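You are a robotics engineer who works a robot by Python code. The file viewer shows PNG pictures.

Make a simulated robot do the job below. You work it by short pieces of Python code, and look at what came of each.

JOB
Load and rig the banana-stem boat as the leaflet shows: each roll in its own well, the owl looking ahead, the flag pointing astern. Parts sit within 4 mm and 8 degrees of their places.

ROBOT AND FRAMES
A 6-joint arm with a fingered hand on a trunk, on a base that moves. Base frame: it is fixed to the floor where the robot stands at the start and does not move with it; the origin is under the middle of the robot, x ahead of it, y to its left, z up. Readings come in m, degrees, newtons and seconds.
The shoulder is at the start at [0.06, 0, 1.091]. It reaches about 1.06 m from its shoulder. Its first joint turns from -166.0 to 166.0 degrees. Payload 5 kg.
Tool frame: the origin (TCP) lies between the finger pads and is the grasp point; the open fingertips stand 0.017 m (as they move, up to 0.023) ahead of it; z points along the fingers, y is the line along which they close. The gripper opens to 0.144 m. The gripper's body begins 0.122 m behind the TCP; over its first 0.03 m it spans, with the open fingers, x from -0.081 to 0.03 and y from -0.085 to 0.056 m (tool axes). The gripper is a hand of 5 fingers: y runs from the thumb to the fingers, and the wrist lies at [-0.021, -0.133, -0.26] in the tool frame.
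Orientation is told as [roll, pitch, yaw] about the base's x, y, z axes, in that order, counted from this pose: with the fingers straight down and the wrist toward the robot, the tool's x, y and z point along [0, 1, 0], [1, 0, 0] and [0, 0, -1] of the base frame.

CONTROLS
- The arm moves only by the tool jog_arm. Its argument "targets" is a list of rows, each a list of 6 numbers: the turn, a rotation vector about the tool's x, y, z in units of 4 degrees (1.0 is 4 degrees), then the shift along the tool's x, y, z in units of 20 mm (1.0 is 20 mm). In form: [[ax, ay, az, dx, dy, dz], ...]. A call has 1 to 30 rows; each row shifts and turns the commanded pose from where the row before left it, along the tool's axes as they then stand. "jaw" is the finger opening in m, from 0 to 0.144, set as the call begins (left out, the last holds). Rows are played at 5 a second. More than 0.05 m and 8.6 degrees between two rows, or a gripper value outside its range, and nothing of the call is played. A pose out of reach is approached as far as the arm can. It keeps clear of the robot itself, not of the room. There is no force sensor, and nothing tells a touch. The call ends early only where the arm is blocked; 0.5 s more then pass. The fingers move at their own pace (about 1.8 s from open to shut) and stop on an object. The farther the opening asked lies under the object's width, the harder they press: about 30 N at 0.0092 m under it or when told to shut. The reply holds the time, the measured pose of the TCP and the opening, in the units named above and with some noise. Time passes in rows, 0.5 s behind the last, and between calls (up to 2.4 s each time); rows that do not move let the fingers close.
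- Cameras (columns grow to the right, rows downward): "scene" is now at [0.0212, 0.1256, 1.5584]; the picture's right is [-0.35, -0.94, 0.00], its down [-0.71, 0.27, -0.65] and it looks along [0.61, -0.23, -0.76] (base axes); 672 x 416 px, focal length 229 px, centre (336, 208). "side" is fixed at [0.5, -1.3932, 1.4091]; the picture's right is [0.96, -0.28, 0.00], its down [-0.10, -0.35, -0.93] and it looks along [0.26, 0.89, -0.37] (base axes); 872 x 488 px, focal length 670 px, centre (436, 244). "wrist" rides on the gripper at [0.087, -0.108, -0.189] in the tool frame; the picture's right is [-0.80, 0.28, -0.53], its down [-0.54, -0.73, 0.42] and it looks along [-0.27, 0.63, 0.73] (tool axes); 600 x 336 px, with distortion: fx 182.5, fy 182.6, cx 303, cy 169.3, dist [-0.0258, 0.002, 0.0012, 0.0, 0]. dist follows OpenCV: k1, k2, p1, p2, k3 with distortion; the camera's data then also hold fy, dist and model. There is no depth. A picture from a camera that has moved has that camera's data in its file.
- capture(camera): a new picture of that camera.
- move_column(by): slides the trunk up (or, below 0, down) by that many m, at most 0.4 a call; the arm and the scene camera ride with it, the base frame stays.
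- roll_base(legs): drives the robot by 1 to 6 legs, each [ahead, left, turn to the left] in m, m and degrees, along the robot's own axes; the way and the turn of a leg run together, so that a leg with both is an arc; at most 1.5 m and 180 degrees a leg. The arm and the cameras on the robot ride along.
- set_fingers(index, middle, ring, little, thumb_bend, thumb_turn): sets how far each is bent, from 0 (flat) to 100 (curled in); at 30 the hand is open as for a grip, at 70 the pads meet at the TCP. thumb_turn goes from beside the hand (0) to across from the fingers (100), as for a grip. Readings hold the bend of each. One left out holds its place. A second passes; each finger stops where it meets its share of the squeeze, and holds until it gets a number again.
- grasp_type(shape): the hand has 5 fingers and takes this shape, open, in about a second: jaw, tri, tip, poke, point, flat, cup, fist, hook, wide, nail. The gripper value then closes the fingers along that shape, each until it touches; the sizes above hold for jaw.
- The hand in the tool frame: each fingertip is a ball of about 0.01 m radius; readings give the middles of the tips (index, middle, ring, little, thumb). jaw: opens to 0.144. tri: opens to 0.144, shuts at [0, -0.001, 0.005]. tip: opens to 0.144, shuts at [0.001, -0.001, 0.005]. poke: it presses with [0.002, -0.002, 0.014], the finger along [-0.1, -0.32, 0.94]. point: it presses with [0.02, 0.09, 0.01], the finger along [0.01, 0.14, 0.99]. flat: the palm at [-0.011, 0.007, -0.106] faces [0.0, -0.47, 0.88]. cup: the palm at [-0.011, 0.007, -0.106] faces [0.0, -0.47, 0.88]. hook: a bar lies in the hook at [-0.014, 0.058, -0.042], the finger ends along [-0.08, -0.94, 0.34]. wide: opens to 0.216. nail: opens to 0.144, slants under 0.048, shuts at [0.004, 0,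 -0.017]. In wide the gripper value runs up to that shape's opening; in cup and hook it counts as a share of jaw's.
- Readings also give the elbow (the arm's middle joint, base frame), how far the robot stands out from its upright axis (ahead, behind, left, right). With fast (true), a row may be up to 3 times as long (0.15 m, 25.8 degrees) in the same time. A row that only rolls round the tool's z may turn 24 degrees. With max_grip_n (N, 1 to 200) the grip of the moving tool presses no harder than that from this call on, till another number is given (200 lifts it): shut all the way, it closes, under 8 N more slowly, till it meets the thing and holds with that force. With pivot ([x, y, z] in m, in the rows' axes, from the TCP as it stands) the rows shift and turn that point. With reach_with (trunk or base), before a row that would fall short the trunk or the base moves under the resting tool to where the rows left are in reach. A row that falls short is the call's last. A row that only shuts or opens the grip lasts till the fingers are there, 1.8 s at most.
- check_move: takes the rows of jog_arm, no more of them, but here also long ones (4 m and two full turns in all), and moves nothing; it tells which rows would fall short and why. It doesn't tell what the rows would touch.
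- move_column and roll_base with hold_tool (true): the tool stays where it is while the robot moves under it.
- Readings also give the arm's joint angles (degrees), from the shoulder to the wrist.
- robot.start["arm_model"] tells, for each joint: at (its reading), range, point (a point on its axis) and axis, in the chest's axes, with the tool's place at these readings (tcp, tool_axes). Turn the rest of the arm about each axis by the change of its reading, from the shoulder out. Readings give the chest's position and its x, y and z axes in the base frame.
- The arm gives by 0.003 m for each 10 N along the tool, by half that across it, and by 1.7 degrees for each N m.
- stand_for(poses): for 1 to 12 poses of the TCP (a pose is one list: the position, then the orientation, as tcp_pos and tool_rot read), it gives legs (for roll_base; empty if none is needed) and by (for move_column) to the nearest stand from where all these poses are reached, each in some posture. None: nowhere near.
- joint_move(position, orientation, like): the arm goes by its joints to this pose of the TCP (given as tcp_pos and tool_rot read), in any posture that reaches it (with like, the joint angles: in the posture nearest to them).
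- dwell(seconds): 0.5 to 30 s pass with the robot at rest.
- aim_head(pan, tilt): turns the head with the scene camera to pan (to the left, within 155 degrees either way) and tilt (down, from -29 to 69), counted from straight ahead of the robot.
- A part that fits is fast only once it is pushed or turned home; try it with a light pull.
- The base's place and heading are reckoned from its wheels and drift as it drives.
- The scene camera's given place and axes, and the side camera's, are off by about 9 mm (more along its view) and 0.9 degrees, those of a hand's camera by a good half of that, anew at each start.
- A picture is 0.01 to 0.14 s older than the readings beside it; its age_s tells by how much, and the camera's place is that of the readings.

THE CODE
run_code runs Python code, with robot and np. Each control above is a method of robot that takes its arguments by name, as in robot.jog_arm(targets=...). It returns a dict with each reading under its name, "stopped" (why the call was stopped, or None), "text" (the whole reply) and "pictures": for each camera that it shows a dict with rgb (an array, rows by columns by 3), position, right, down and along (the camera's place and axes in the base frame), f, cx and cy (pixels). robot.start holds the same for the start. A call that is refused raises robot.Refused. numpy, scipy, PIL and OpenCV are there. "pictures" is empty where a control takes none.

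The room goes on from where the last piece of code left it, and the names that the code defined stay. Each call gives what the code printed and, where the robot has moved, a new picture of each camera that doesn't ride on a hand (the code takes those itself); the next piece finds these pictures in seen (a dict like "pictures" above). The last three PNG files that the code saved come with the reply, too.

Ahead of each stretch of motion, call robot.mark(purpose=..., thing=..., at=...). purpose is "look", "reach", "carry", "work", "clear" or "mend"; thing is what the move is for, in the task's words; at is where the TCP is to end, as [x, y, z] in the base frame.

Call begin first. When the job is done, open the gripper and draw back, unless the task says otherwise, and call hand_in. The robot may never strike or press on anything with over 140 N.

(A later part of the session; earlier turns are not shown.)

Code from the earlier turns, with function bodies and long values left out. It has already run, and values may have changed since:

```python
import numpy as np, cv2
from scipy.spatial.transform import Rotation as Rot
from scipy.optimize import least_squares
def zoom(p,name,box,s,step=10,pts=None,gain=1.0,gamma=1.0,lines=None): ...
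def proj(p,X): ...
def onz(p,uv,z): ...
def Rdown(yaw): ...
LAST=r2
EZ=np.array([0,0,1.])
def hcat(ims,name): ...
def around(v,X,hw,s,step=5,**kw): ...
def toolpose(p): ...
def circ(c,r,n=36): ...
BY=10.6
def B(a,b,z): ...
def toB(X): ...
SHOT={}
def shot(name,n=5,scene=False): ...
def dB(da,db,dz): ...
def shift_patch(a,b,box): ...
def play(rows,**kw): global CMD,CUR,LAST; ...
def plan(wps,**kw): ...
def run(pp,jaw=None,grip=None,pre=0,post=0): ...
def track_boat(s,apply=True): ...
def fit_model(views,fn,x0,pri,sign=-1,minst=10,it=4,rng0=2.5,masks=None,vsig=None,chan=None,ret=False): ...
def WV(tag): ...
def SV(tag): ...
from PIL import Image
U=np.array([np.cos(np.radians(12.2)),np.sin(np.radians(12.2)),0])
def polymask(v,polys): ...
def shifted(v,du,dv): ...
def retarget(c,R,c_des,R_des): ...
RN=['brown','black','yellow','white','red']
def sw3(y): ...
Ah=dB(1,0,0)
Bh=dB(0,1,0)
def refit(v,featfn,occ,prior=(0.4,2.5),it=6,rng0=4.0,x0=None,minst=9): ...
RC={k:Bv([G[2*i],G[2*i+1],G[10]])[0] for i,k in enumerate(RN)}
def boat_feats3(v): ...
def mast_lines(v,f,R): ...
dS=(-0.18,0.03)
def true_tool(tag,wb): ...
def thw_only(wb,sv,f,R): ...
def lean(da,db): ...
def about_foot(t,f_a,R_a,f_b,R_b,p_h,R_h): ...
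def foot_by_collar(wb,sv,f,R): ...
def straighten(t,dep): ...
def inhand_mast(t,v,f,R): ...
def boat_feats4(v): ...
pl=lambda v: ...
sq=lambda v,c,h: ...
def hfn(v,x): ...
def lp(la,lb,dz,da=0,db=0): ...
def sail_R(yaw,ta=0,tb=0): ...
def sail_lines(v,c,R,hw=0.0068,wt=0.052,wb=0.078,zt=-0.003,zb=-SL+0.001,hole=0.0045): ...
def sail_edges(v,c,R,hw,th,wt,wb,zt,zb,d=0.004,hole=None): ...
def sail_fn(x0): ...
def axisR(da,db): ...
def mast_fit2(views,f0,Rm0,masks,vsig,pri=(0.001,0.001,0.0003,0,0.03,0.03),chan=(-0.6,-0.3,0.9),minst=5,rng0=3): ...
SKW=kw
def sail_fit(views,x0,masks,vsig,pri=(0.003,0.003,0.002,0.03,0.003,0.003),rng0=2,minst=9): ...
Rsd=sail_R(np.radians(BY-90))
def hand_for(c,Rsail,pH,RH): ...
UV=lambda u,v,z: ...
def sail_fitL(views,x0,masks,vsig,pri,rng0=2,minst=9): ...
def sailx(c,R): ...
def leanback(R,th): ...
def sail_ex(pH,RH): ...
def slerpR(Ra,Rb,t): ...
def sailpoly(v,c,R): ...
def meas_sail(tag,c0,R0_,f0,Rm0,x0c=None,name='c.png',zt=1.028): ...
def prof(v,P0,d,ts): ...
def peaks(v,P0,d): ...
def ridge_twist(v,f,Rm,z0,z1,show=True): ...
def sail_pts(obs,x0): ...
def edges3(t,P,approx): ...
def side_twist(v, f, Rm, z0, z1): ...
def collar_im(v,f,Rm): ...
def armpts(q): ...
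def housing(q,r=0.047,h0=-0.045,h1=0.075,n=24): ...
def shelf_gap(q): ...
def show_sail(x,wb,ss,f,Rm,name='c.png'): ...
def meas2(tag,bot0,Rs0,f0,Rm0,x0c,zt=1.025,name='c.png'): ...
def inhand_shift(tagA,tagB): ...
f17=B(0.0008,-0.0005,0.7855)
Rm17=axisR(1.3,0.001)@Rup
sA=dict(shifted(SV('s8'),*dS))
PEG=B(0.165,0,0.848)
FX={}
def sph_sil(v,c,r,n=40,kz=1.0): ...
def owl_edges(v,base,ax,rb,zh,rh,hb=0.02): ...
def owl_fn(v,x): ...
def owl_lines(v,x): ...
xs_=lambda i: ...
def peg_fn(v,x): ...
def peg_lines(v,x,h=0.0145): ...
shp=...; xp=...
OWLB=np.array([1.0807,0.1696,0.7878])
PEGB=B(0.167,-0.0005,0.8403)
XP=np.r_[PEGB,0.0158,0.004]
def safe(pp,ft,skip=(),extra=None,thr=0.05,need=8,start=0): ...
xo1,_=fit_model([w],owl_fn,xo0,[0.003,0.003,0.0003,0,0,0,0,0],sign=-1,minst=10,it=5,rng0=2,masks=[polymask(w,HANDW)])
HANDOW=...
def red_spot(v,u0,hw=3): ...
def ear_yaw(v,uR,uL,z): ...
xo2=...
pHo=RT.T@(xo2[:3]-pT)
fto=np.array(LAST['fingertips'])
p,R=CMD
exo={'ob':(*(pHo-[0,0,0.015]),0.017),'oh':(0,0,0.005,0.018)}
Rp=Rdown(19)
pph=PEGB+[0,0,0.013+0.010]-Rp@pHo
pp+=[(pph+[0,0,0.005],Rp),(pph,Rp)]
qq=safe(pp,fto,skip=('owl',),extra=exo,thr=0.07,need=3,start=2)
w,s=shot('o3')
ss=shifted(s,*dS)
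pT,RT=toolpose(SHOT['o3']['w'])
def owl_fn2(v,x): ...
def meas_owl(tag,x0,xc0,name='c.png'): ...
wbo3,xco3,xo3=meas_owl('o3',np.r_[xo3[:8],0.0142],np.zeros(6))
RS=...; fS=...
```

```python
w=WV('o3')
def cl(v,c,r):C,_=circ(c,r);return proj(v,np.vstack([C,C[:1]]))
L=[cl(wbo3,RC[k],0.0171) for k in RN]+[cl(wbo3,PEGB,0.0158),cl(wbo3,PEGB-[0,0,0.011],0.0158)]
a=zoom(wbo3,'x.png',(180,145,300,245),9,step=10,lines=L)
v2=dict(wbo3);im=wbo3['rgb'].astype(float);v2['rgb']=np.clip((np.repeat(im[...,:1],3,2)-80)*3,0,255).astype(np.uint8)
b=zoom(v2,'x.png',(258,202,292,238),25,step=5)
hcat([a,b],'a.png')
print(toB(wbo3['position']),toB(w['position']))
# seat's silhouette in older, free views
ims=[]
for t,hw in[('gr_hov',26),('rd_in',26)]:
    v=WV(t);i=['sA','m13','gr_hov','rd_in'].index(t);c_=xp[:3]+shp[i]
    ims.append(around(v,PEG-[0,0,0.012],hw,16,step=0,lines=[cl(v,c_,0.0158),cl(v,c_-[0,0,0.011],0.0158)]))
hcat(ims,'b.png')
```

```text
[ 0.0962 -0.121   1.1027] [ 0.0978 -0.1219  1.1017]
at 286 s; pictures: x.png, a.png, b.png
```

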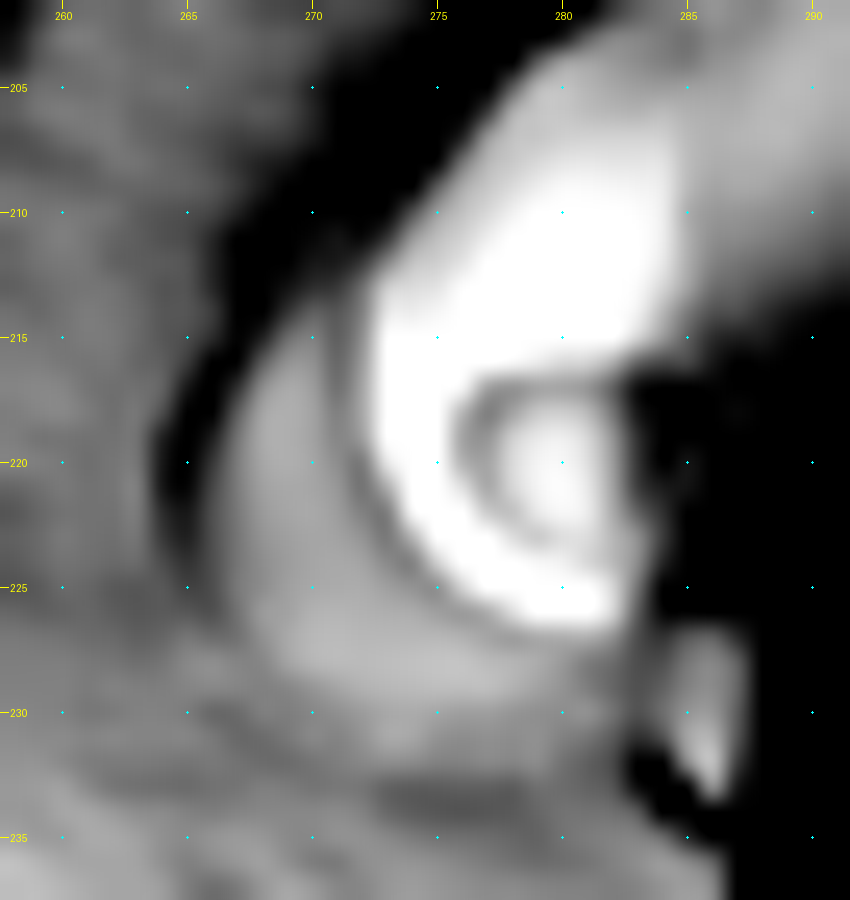

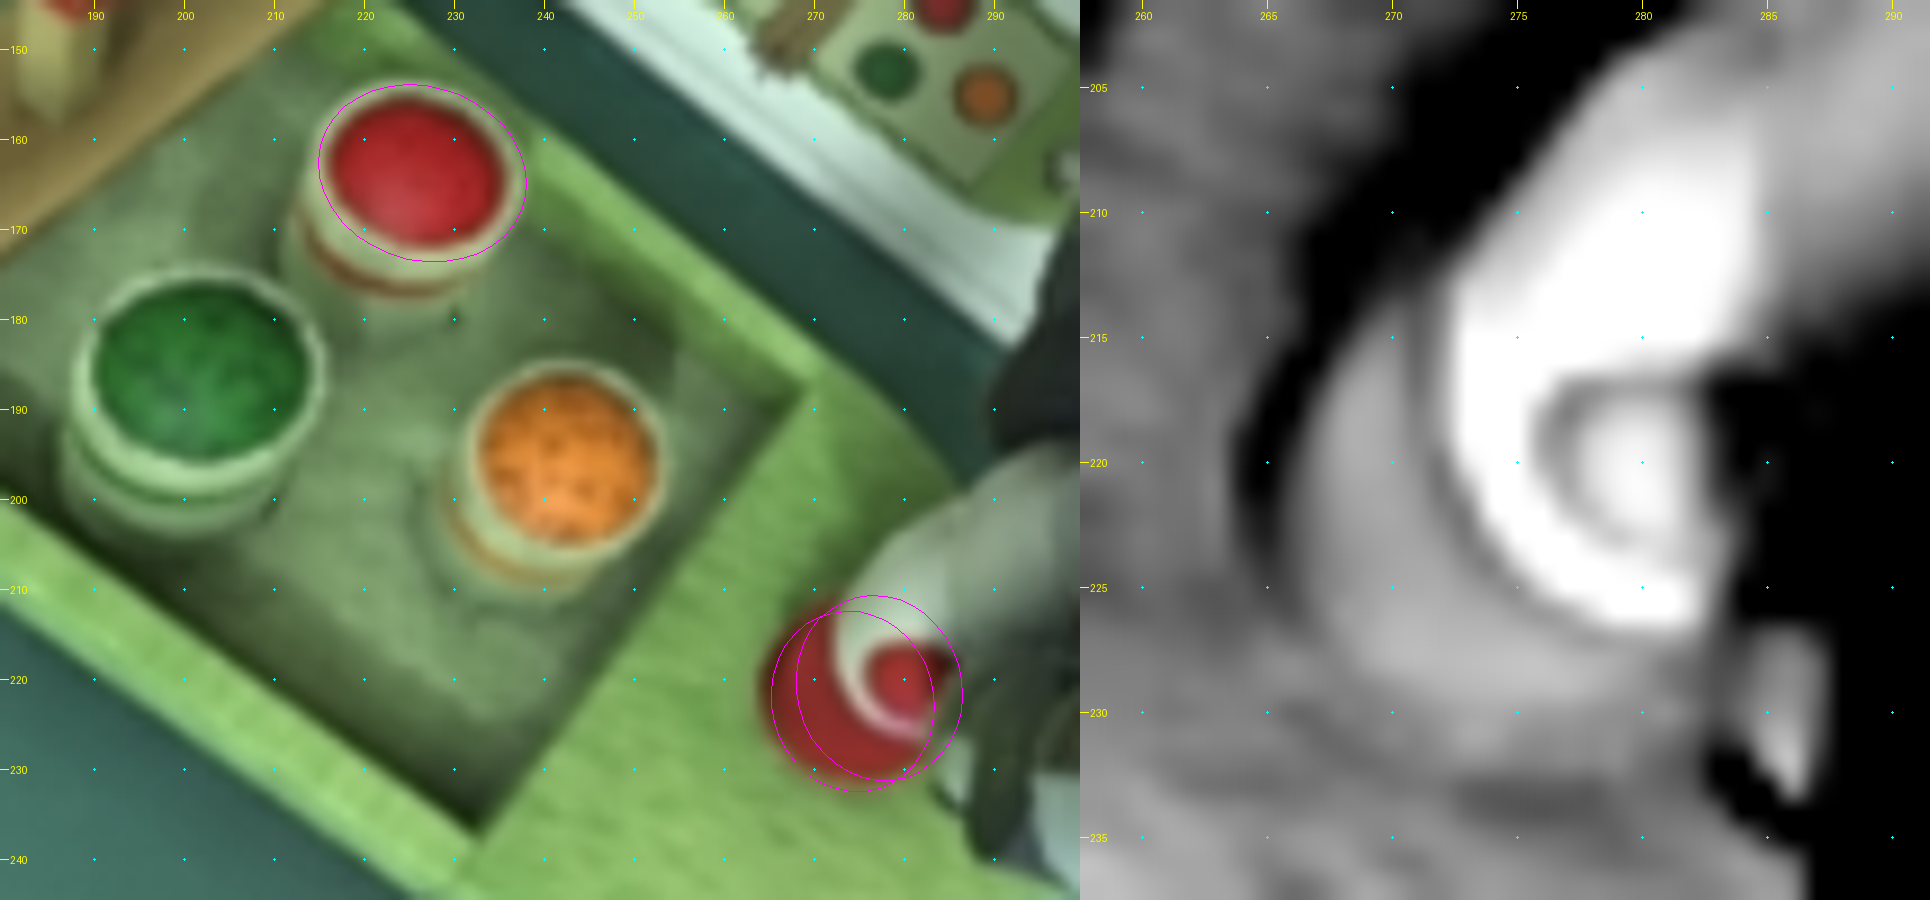

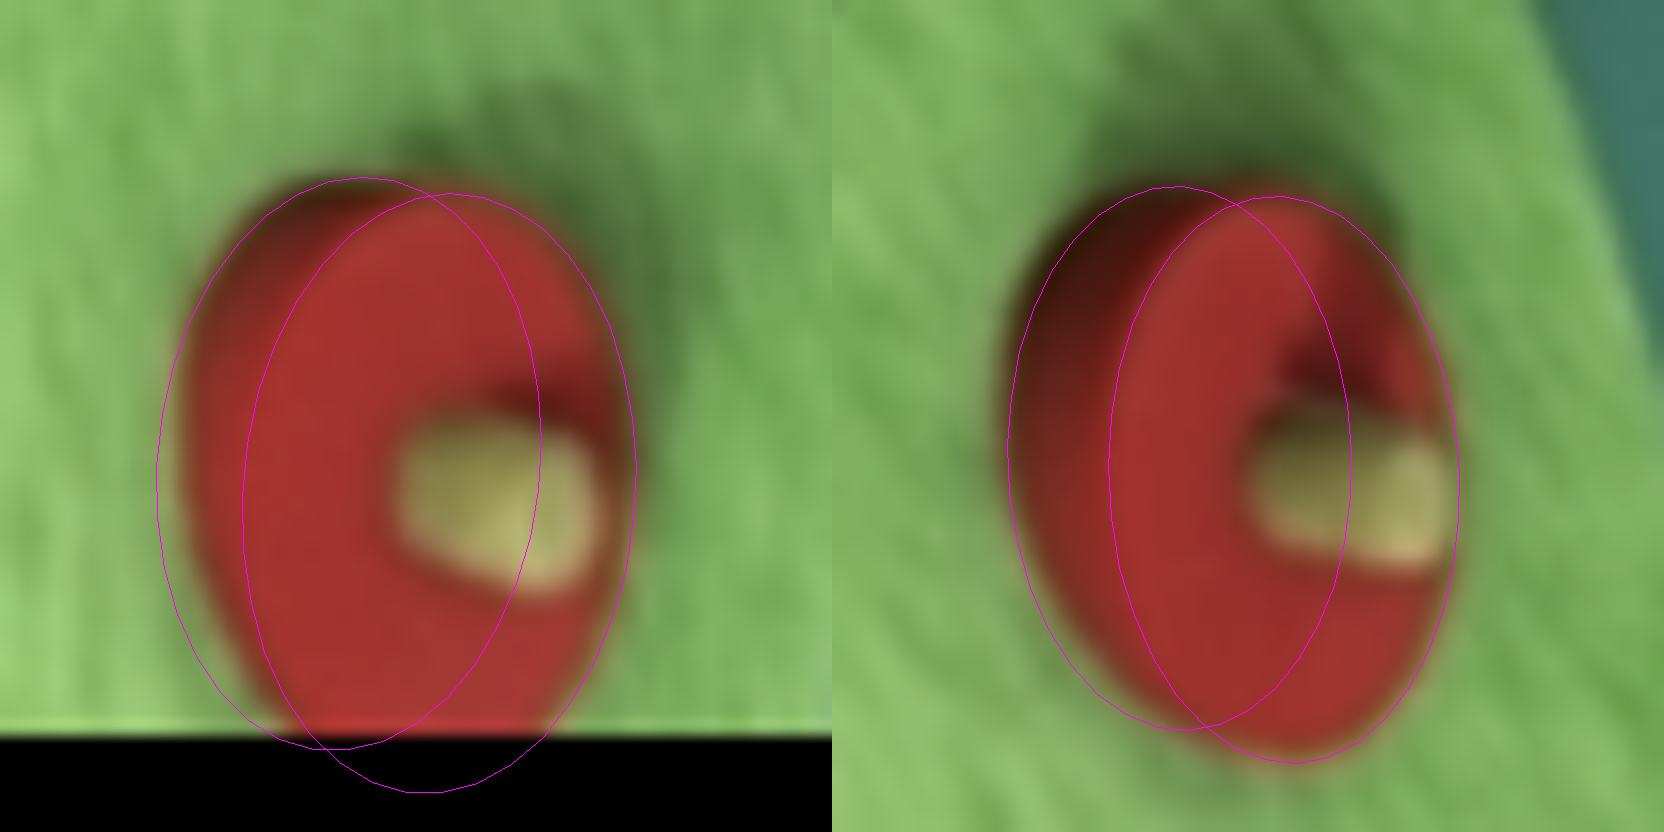

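```python
def seat_pts(v,c,r,d0,sl):
    d=v['position']-c;dh=np.r_[d[:2],0]/np.hypot(*d[:2])
    X,T=circ(c,r,60);k=(X-c)@dh/r
    Xb=X-EZ*(d0-sl*((X-c)@Ah))[:,None];Tb=T+EZ*(sl*(T@Ah))[:,None]
    return X,T,Xb,Tb,k
def seat_fn(v,x):
    X,T,Xb,Tb,k=seat_pts(v,x[:3],x[3],x[4],x[5]);key=id(v)
    if key not in KK:KK[key]=(k<-0.05,k>0.05)
    a,b=KK[key];return np.vstack([X[a],Xb[b]]),np.vstack([T[a],Tb[b]])
KK={};vv=[sA,WV('gr_hov'),WV('rd_in'),WV('gr_in'),WV('rd_hov')]
xs_,shs=fit_model(vv,seat_fn,np.r_[PEGB,0.016,0.008,0.28],[0.001,0.001,0.0003,0.001,0.003,0.1],sign=0,chan=(-0.4,0.8,0),minst=8,it=6,rng0=2.5,vsig=[0.0001,0.0012,0.0012,0.0012,0.0012]);print(toB(xs_[:3]))
SEAT=xs_.copy()
def seat_lines(v,x):
    X,T,Xb,Tb,k=seat_pts(v,x[:3],x[3],x[4],x[5]);return [proj(v,np.vstack([X,X[:1]])),proj(v,np.vstack([Xb,Xb[:1]]))]
def seat_in(wb,xo):
    global KK
    KK={};Xs,_=sph_sil(wb,xo[:3]+[0,0,0.008],0.018);hide=polymask(wb,HANDOW+[proj(wb,Xs)])
    x,_=fit_model([wb],seat_fn,np.r_[SEAT[:3]-Ah*0.002,SEAT[3:]],[0.003,0.003,0,0,0,0],sign=0,chan=(-0.4,0.8,0),minst=8,it=6,rng0=2.5,masks=[hide])
    return x
xs3=seat_in(wbo3,xo3);print('seat as the wrist sees it',toB(xs3[:3])*1000)
# owl from the wrist alone at the height from the side view
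xw,_=fit_model([wbo3],owl_fn2,xo3,[0.003,0.003,0,0.02,0.02,0,0,0,0],sign=0,minst=8,it=5,rng0=1.5,masks=[polymask(w,HANDOW)]);print('owl by wrist',toB(xw[:3])*1000)
ss=shifted(SV('o3'),*dS);dl=np.cross(PEGB-ss['position'],EZ);dl/=np.linalg.norm(dl);print('side lateral',dl@Ah,dl@Bh)
for z in(0.864,0.866,0.868,0.871,0.875,0.88):print(z,[(float(a),b) for a,b in (lambda ts_:[(round(ts_[10:-10][k]*1000,1),int(g[k])) for pr in [prof(ss,np.r_[SEAT[:2],z],dl,ts_)] for g in [np.linalg.norm(pr[20:]-pr[:-20],axis=1)] for k in __import__('scipy.signal').signal.find_peaks(g,height=14,distance=25)[0]])(np.linspace(-0.022,0.022,441))])
for z in(0.843,0.846,0.849):print('peg',z,[(float(a),b) for a,b in peaks(sA,np.r_[SEAT[:2],z],dl)])
hcat([around(wbo3,xo3[:3]-[0,0,0.005],22,20,step=10,gamma=0.9,lines=owl_lines(wbo3,xw)+seat_lines(wbo3,xs3)),around(sA,PEGB,18,24,step=5,lines=seat_lines(sA,SEAT))],'c.png')
```

```text
fit [ 1.013  -0.5317  0.8405  0.0158  0.0077  0.3656] sd [0.0003 0.0004 0.0002 0.0001 0.0003 0.0141] n [55, 44, 58, 40, 58] res 0.08 view shifts [[0.0, 0.0, 0.0], [-0.2, -0.3, -0.2], [-0.8, 0.4, -0.7], [-1.5, 0.1, 0.2], [-1.0, -1.1, -0.8]]
[ 0.1666 -0.0005  0.8405]
  fit [ 1.0122 -0.5306  0.8405  0.0158  0.0077  0.3656] sd [0.0002 0.0002] n [29] res 0.04 view shifts [[0.0, 0.0, 0.0]]
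seat as the wrist sees it [165.3954  -1.082  840.5216]
  fit [ 1.0116 -0.5289  0.8626  0.0393  0.0123  0.0155  0.0455  0.0171  0.014 ] sd [0.0003 0.0003 0.0098 0.0081] n [43] res 0.11 view shifts [[0.0, 0.0, 0.0]]
owl by wrist [163.6771  -1.3618 862.5597]
side lateral 0.6570808314314227 0.7538201250732103
0.864 [(-16.2, 106), (-12.0, 15), (4.7, 16), (7.9, 26), (12.8, 27), (17.3, 48), (20.7, 19)]
0.866 [(-16.6, 70), (-12.7, 72), (4.6, 18), (8.5, 26), (12.3, 77), (17.4, 34)]
0.868 [(-18.6, 14), (-15.8, 46), (-12.0, 136), (6.1, 18), (8.7, 27), (12.4, 108), (18.8, 15)]
0.871 [(-20.4, 17), (-17.0, 40), (-10.4, 167), (5.6, 19), (9.2, 31), (12.6, 104), (16.0, 26), (18.5, 16)]
0.875 [(-18.6, 98), (-10.6, 142), (7.0, 23), (9.8, 29), (13.5, 114)]
0.88 [(-20.6, 58), (-13.1, 23), (-10.0, 99), (-5.0, 36), (6.8, 18), (10.7, 37), (14.4, 130), (16.9, 23)]
peg 0.843 [(-14.7, 32), (-3.4, 38), (2.9, 55), (6.2, 14), (8.7, 11)]
peg 0.846 [(-13.2, 24), (-7.4, 12), (-3.6, 47), (2.9, 62), (9.5, 23), (12.5, 51)]
peg 0.849 [(-13.9, 17), (-9.3, 25), (-6.7, 41), (-3.7, 54), (-1.2, 18), (2.5, 54), (7.5, 56), (10.0, 15)]
at 286 s; pictures: c.png
```

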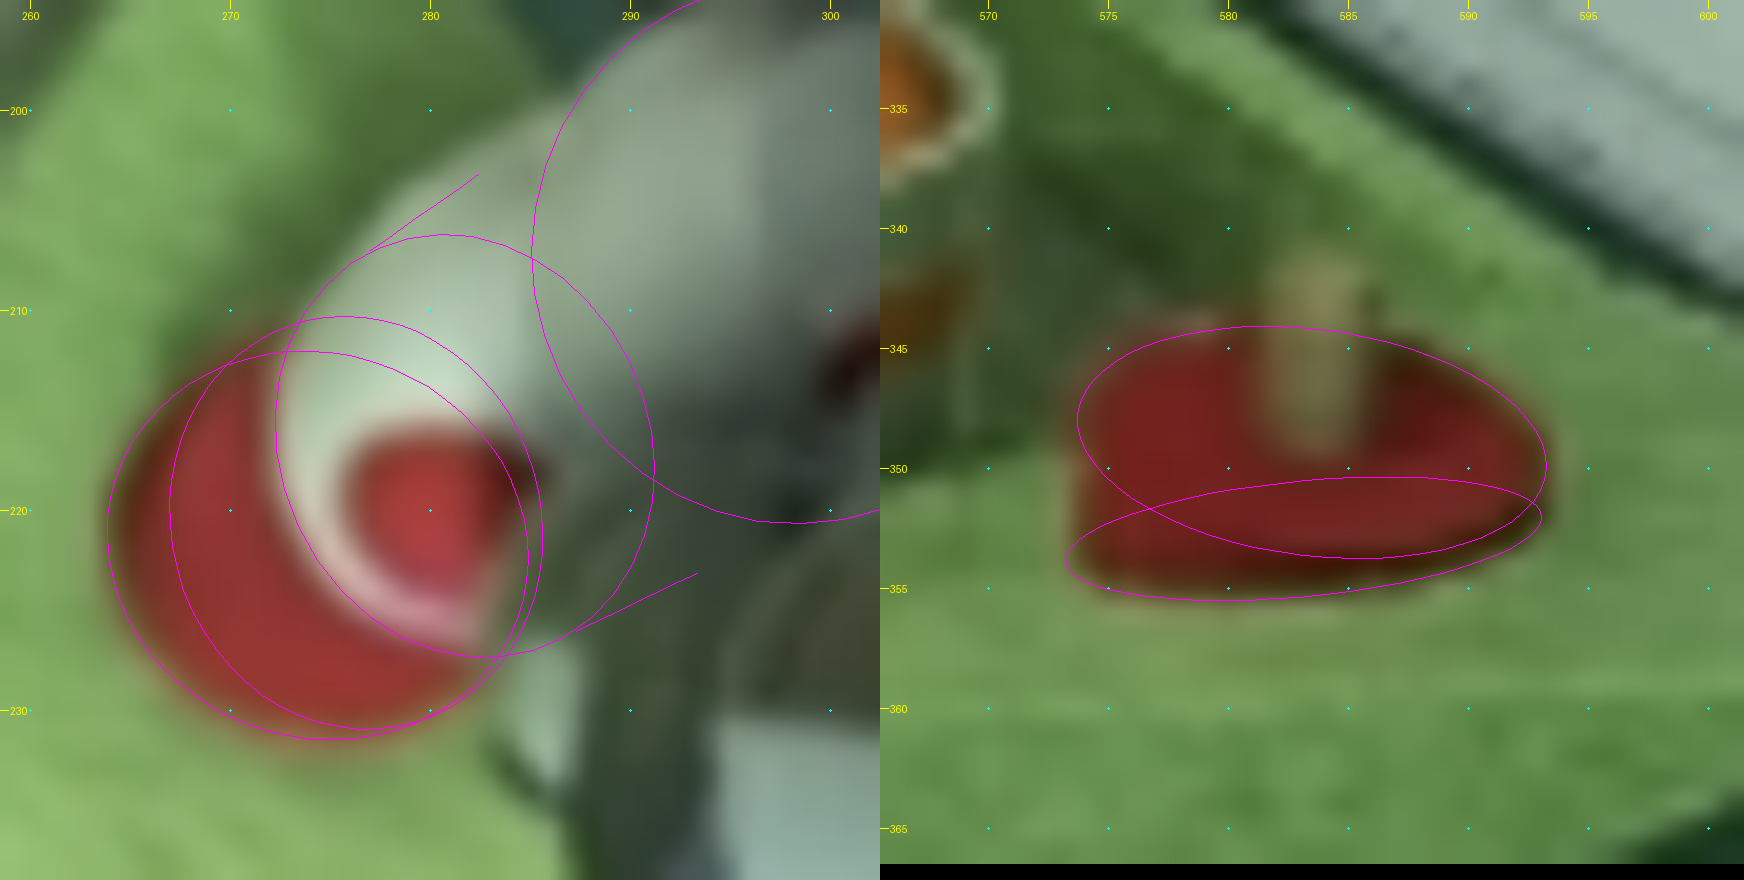

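```python
def owl_yaw(obs,x):
    ax=np.r_[x[3],x[4],1];ax/=np.linalg.norm(ax);Rt=Rot.from_rotvec(np.cross(EZ,ax)).as_matrix()
    def f(y):
        R=Rt@Rot.from_euler('z',y[0],degrees=True).as_matrix()
        return np.r_[np.concatenate([(proj(v,x[:3]+y[1:4]/1000+R@(FX[k]-OWLB))[0]-np.array(u))/0.4 for v,k,u in obs]),y[1:4]/0.7]
    s_=least_squares(f,np.zeros(4));print('  turn',s_.x.round(2),np.abs(s_.fun*0.4).round(1),'sd',np.sqrt(np.linalg.inv(s_.jac.T@s_.jac)[0,0]).round(1));return s_.x[0]
psi=owl_yaw([(ss,'beak',red_spot(ss,(591.9,318.2),2)),(ss,'pupR',(588.9,314.6)),(ss,'earR',(581.7,304.2)),(ss,'wingR',(576.4,328.5)),(wbo3,'earR',(301.5,212.6)),(wbo3,'earL',(308.3,198.3))],xo3)
print('facing',-86.8+psi,'want',BY-90)
```

```text
turn [11.59 -0.54  0.49 -0.08] [0.1 0.7 0.  0.6 0.1 1.  0.9 1.6 1.  0.2 0.2 0.2 0.3 0.3 0. ] sd 1.5
facing -75.20610561109129 want -79.45607004044311
at 286 s; pictures: none, as the robot has not moved
```

```python
base=xo3[:3].copy();Rn=axisR(-0.3,1.9);Rd=Rot.from_euler('z',-1.2,degrees=True).as_matrix()
bd=base+dB(0.00185,0.00045,0);bd[2]=0.8557
pp=[retarget(base,Rn,base+(bd-base)*np.array([t,t,tz]),slerpR(Rn,Rd,t)) for t,tz in((0.5,0.25),(1,0.6),(1,1))]
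r=run(pp)
w,s=shot('o4');ss=shifted(s,*dS);print(LAST['fingertips'])
def owl_off(tag,x0,xc0):
    w=WV(tag);ss=shifted(SV(tag),*dS)
    wb,xc,x=meas_owl(tag,x0,xc0,name='b.png')
    xs3=seat_in(wb,x);xw,_=fit_model([wb],owl_fn2,x,[0.003,0.003,0,0.02,0.02,0,0,0,0],sign=0,minst=8,it=5,rng0=1.5,masks=[polymask(w,HANDOW)])
    print('OFFSET by wrist (a,b)',((toB(xw[:3])-toB(xs3[:3]))*1000).round(2))
    ts_=np.linspace(-0.022,0.022,441)
    for dz in(0.002,0.004,0.006):
        pr=prof(ss,np.r_[SEAT[:2],x[2]+dz],dl,ts_);g=np.linalg.norm(pr[20:]-pr[:-20],axis=1)
        print('  side',dz,[(float(round(ts_[10:-10][k]*1000,1)),int(g[k])) for k in __import__('scipy.signal').signal.find_peaks(g,height=25,distance=25)[0]])
    hcat([around(wb,x[:3],24,19,step=10,gamma=0.9,lines=owl_lines(wb,xw)+seat_lines(wb,xs3)),around(ss,PEGB+[0,0,0.02],24,19,step=10,lines=seat_lines(ss,SEAT))],'c.png')
    return wb,xc,x
wbo4,xco4,xo4=owl_off('o4',np.r_[bd,0,0,xo3[5:]],xco3)
```

```text
t 286.5 cmd [ 1.0137 -0.5346  0.9072] pic-cmd [-0.1 -0.7  0.6] read-cmd [-0.3  0.1 -0.5] drot [ 0.23 -0.08 -0.06] w 0.0219 stopped None q [ 43.2  35.   88.7  36.8  46.1 -95.6] chest z 1.0909
[[0.0118, 0.0193, 0.0063], [-0.0118, 0.0179, 0.0061], [-0.0366, -0.0062, -0.0935], [-0.0529, -0.008, -0.1], [-0.0011, -0.0268, 0.0037]]
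  view corr [-0.2  -0.48  0.3   1.28 -1.41 -0.23] [5, 4, 0, 0, 4, 1, 14, 8, 24, 145] 0.16
  fit [ 1.0126 -0.5329  0.857   0.0147 -0.0072  0.0155  0.0455  0.0171  0.0141] sd [0.0003 0.0003 0.0004 0.0106 0.008  0.0003] n [44, 36] res 0.11 view shifts [[0.0, -0.0, 0.0], [-0.0, 0.0, -0.0]]
  owl base [167.78  -1.15 856.99] peg [166.92  -0.51 840.3 ] lean a,b [0.56 0.76]
  fit [ 1.0122 -0.5311  0.8405  0.0158  0.0077  0.3656] sd [0.0002 0.0002] n [30] res 0.06 view shifts [[0.0, 0.0, 0.0]]
  fit [ 1.0126 -0.533   0.857   0.0186 -0.0083  0.0155  0.0455  0.0171  0.0141] sd [0.0003 0.0003 0.0099 0.0076] n [43] res 0.09 view shifts [[0.0, 0.0, 0.0]]
OFFSET by wrist (a,b) [ 1.85  0.07 16.47]
  side 0.002 [(-14.4, 79), (-9.5, 120), (15.0, 65), (20.6, 39)]
  side 0.004 [(-15.9, 44), (-9.2, 131), (14.8, 59), (18.2, 66), (20.7, 34)]
  side 0.006 [(-15.4, 43), (-8.3, 165), (16.2, 38), (19.2, 38)]
at 287 s; pictures: scene, side, b.png, c.png
```

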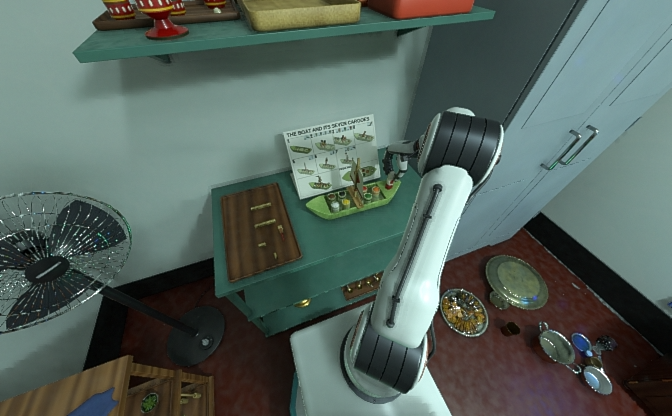

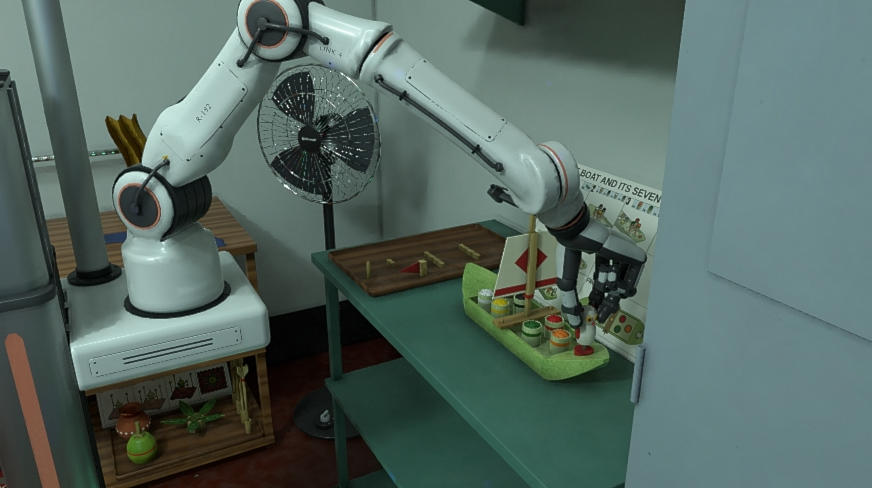

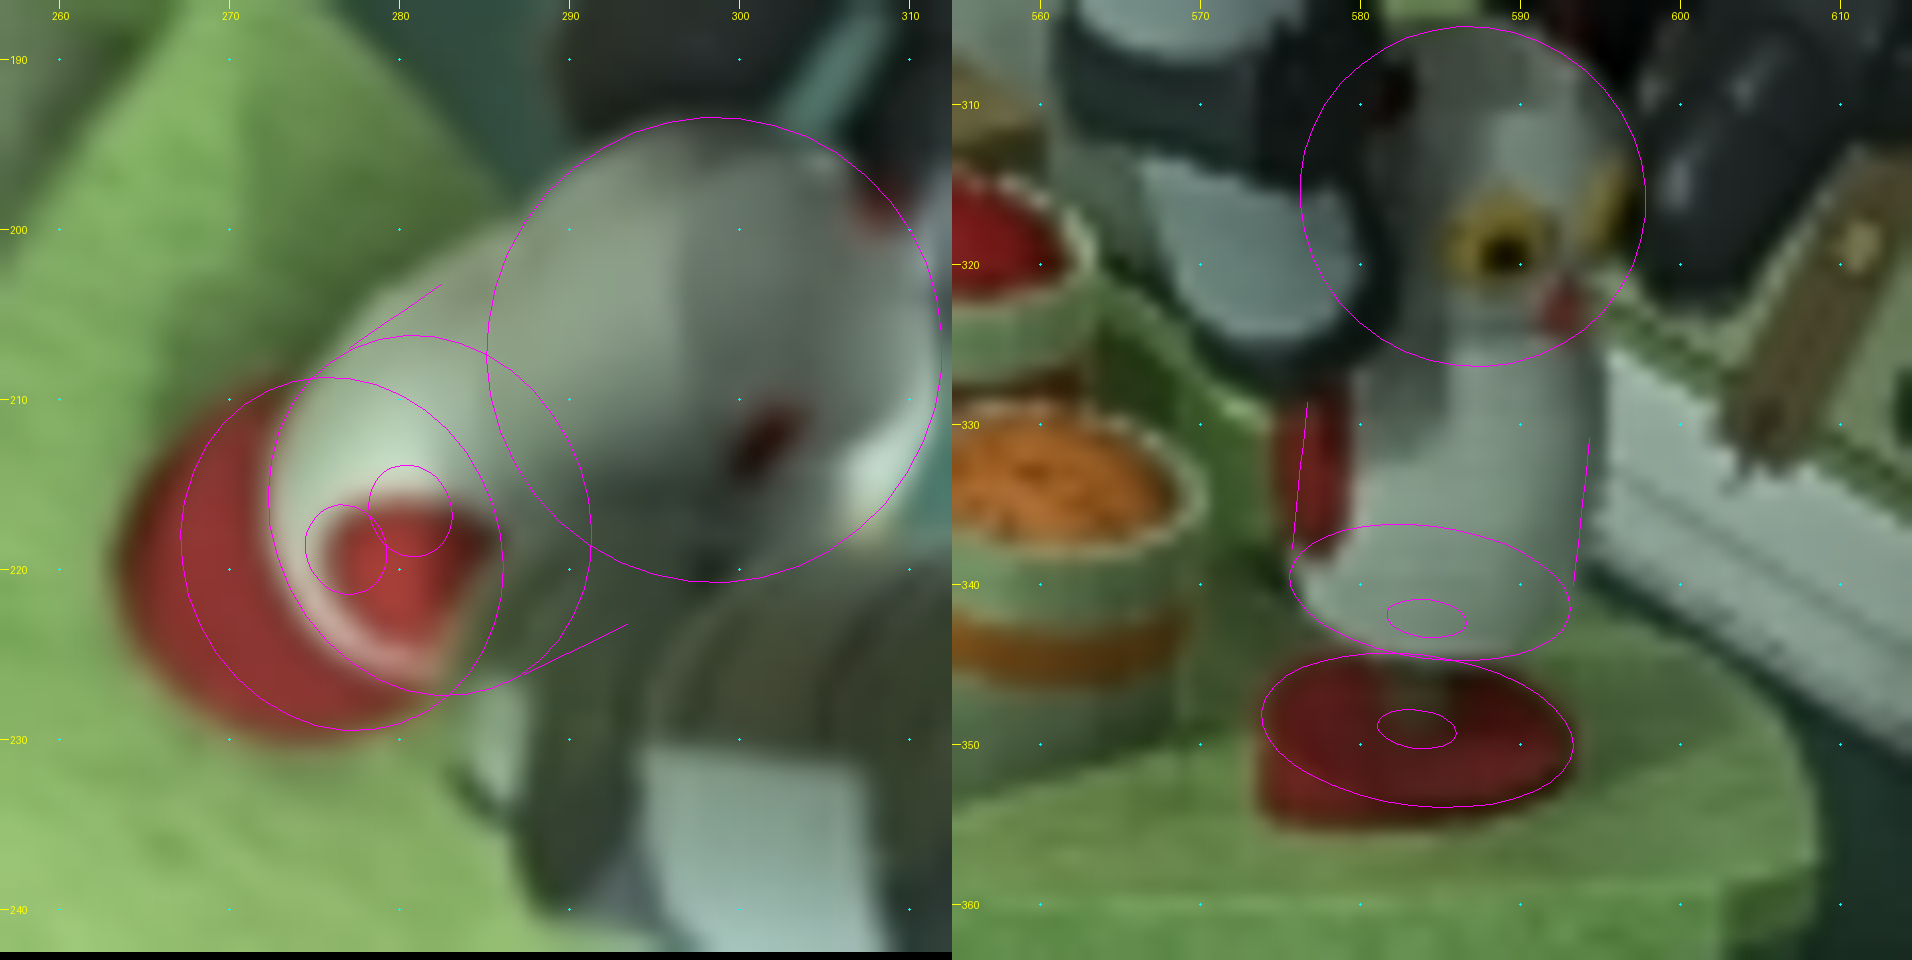

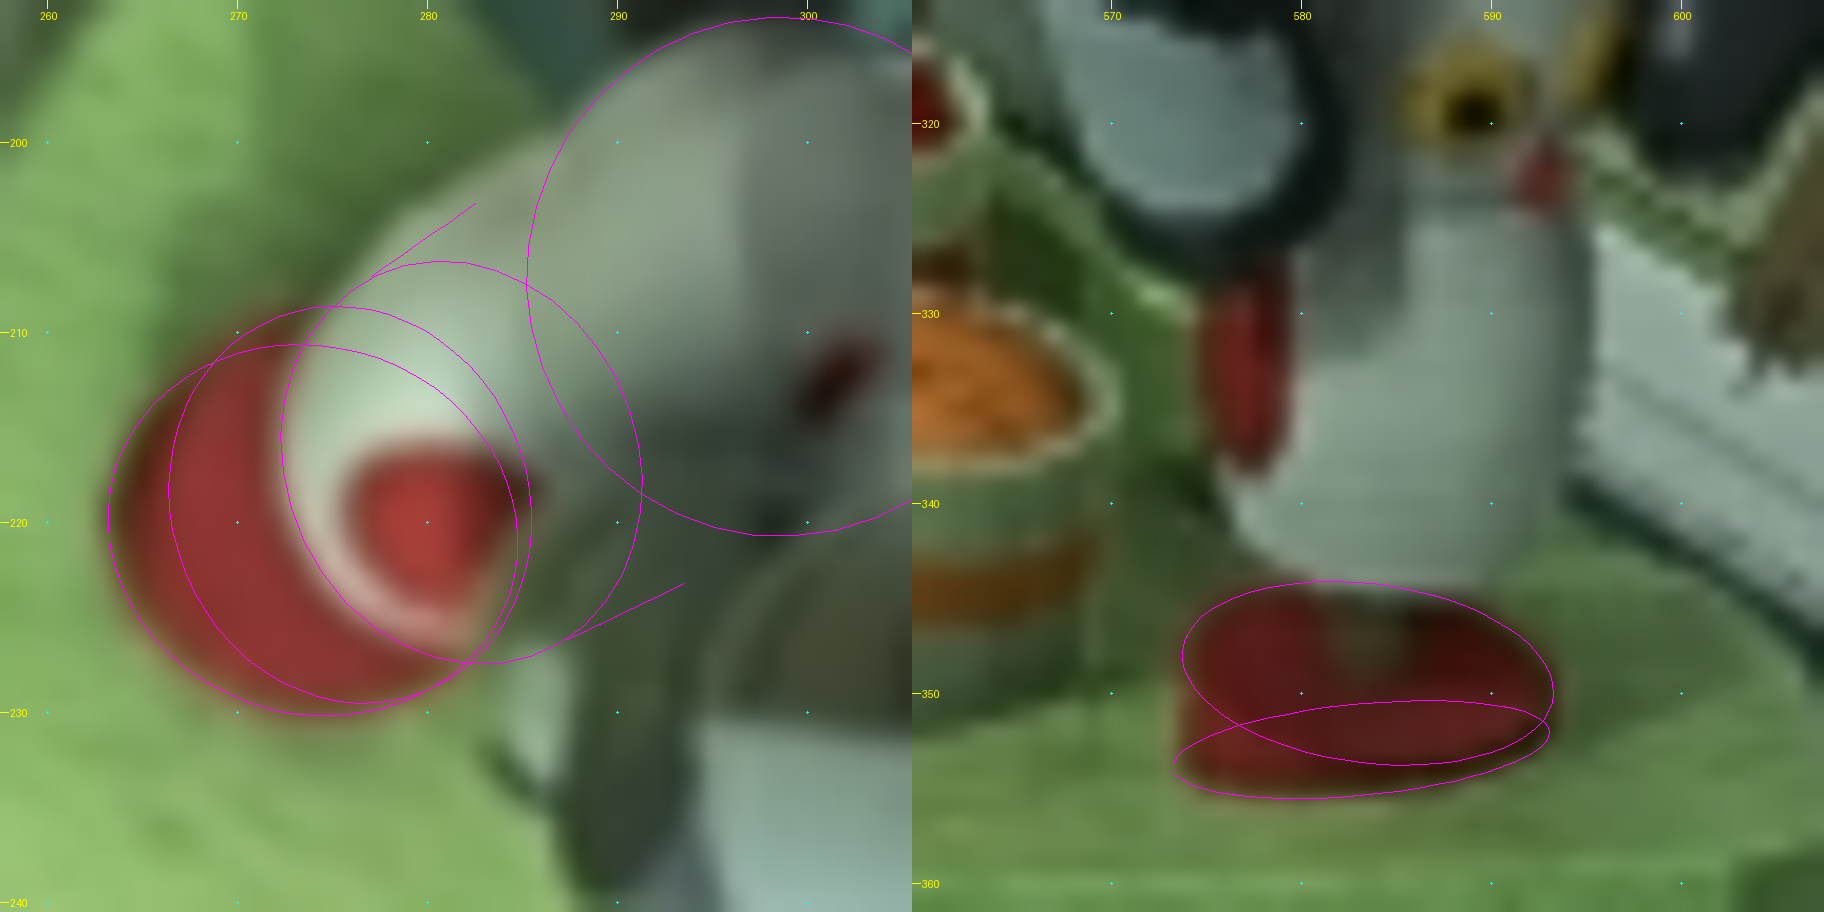

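```python
p,R=CMD;d0=dB(-0.0014,0.00035,0)
r=run([(p+d0+[0,0,-z],R) for z in(0.0003,0.0012,0.0027,0.0043,0.006)])
w,s=shot('o5');ss=shifted(s,*dS);print(LAST['fingertips']);print(track_boat(s))
print('in-hand shift',shift_patch(SHOT['o4']['w']['rgb'],SHOT['o5']['w']['rgb'],(274,213,283,224)),shift_patch(SHOT['o4']['w']['rgb'],SHOT['o5']['w']['rgb'],(297,207,307,217)))
wbo5,xco5,xo5=owl_off('o5',np.r_[xo4[:3]+d0-[0,0,0.006],xo4[3:]],xco4)
```

```text
t 287.8 cmd [ 1.0138 -0.5331  0.9012] pic-cmd [-1.  -0.4  1.5] read-cmd [-0.5  0.  -0.6] drot [ 0.24 -0.14 -0.01] w 0.0219 stopped None q [ 43.1  35.3  89.   37.5  45.6 -96.1] chest z 1.0909
[[0.0118, 0.0193, 0.0063], [-0.0118, 0.0179, 0.0061], [-0.0366, -0.0062, -0.0935], [-0.0529, -0.008, -0.1], [-0.0011, -0.0268, 0.0037]]
boat moved (mm, mm, deg) [ 0.57  2.14 -0.23] res 0.6
[ 0.5703  2.1447 -0.2273]
in-hand shift (array([-0.01,  0.07], dtype=float32), 0.996) (array([-0.09, -0.06], dtype=float32), 0.994)
  view corr [-0.24 -0.42  0.28  1.09 -1.29  0.39] [5, 4, 0, 0, 5, 2, 15, 6, 24, 139] 0.2
  fit [ 1.0122 -0.5316  0.8516  0.015  -0.0057  0.0155  0.0455  0.0171  0.0149] sd [0.0003 0.0003 0.0003 0.0104 0.0079 0.0002] n [43, 35] res 0.11 view shifts [[-0.0, 0.0, -0.0], [0.0, -0.0, 0.0]]
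  owl base [166.34  -1.28 851.56] peg [166.86  -0.51 840.3 ] lean a,b [0.48 0.79]
  fit [ 1.0121 -0.5311  0.8405  0.0158  0.0077  0.3656] sd [0.0002 0.0002] n [27] res 0.07 view shifts [[0.0, 0.0, 0.0]]
  fit [ 1.0121 -0.5316  0.8516  0.0176 -0.0046  0.0155  0.0455  0.0171  0.0149] sd [0.0003 0.0003 0.0099 0.0076] n [43] res 0.08 view shifts [[0.0, 0.0, 0.0]]
OFFSET by wrist (a,b) [ 0.57 -0.11 11.04]
  side 0.002 [(-15.8, 63), (-10.7, 128), (10.3, 27), (13.6, 34)]
  side 0.004 [(-17.3, 28), (-10.4, 128)]
  side 0.006 [(-15.5, 27), (-9.5, 149), (15.1, 33), (18.1, 33)]
at 288 s; pictures: scene, side, b.png, c.png
```

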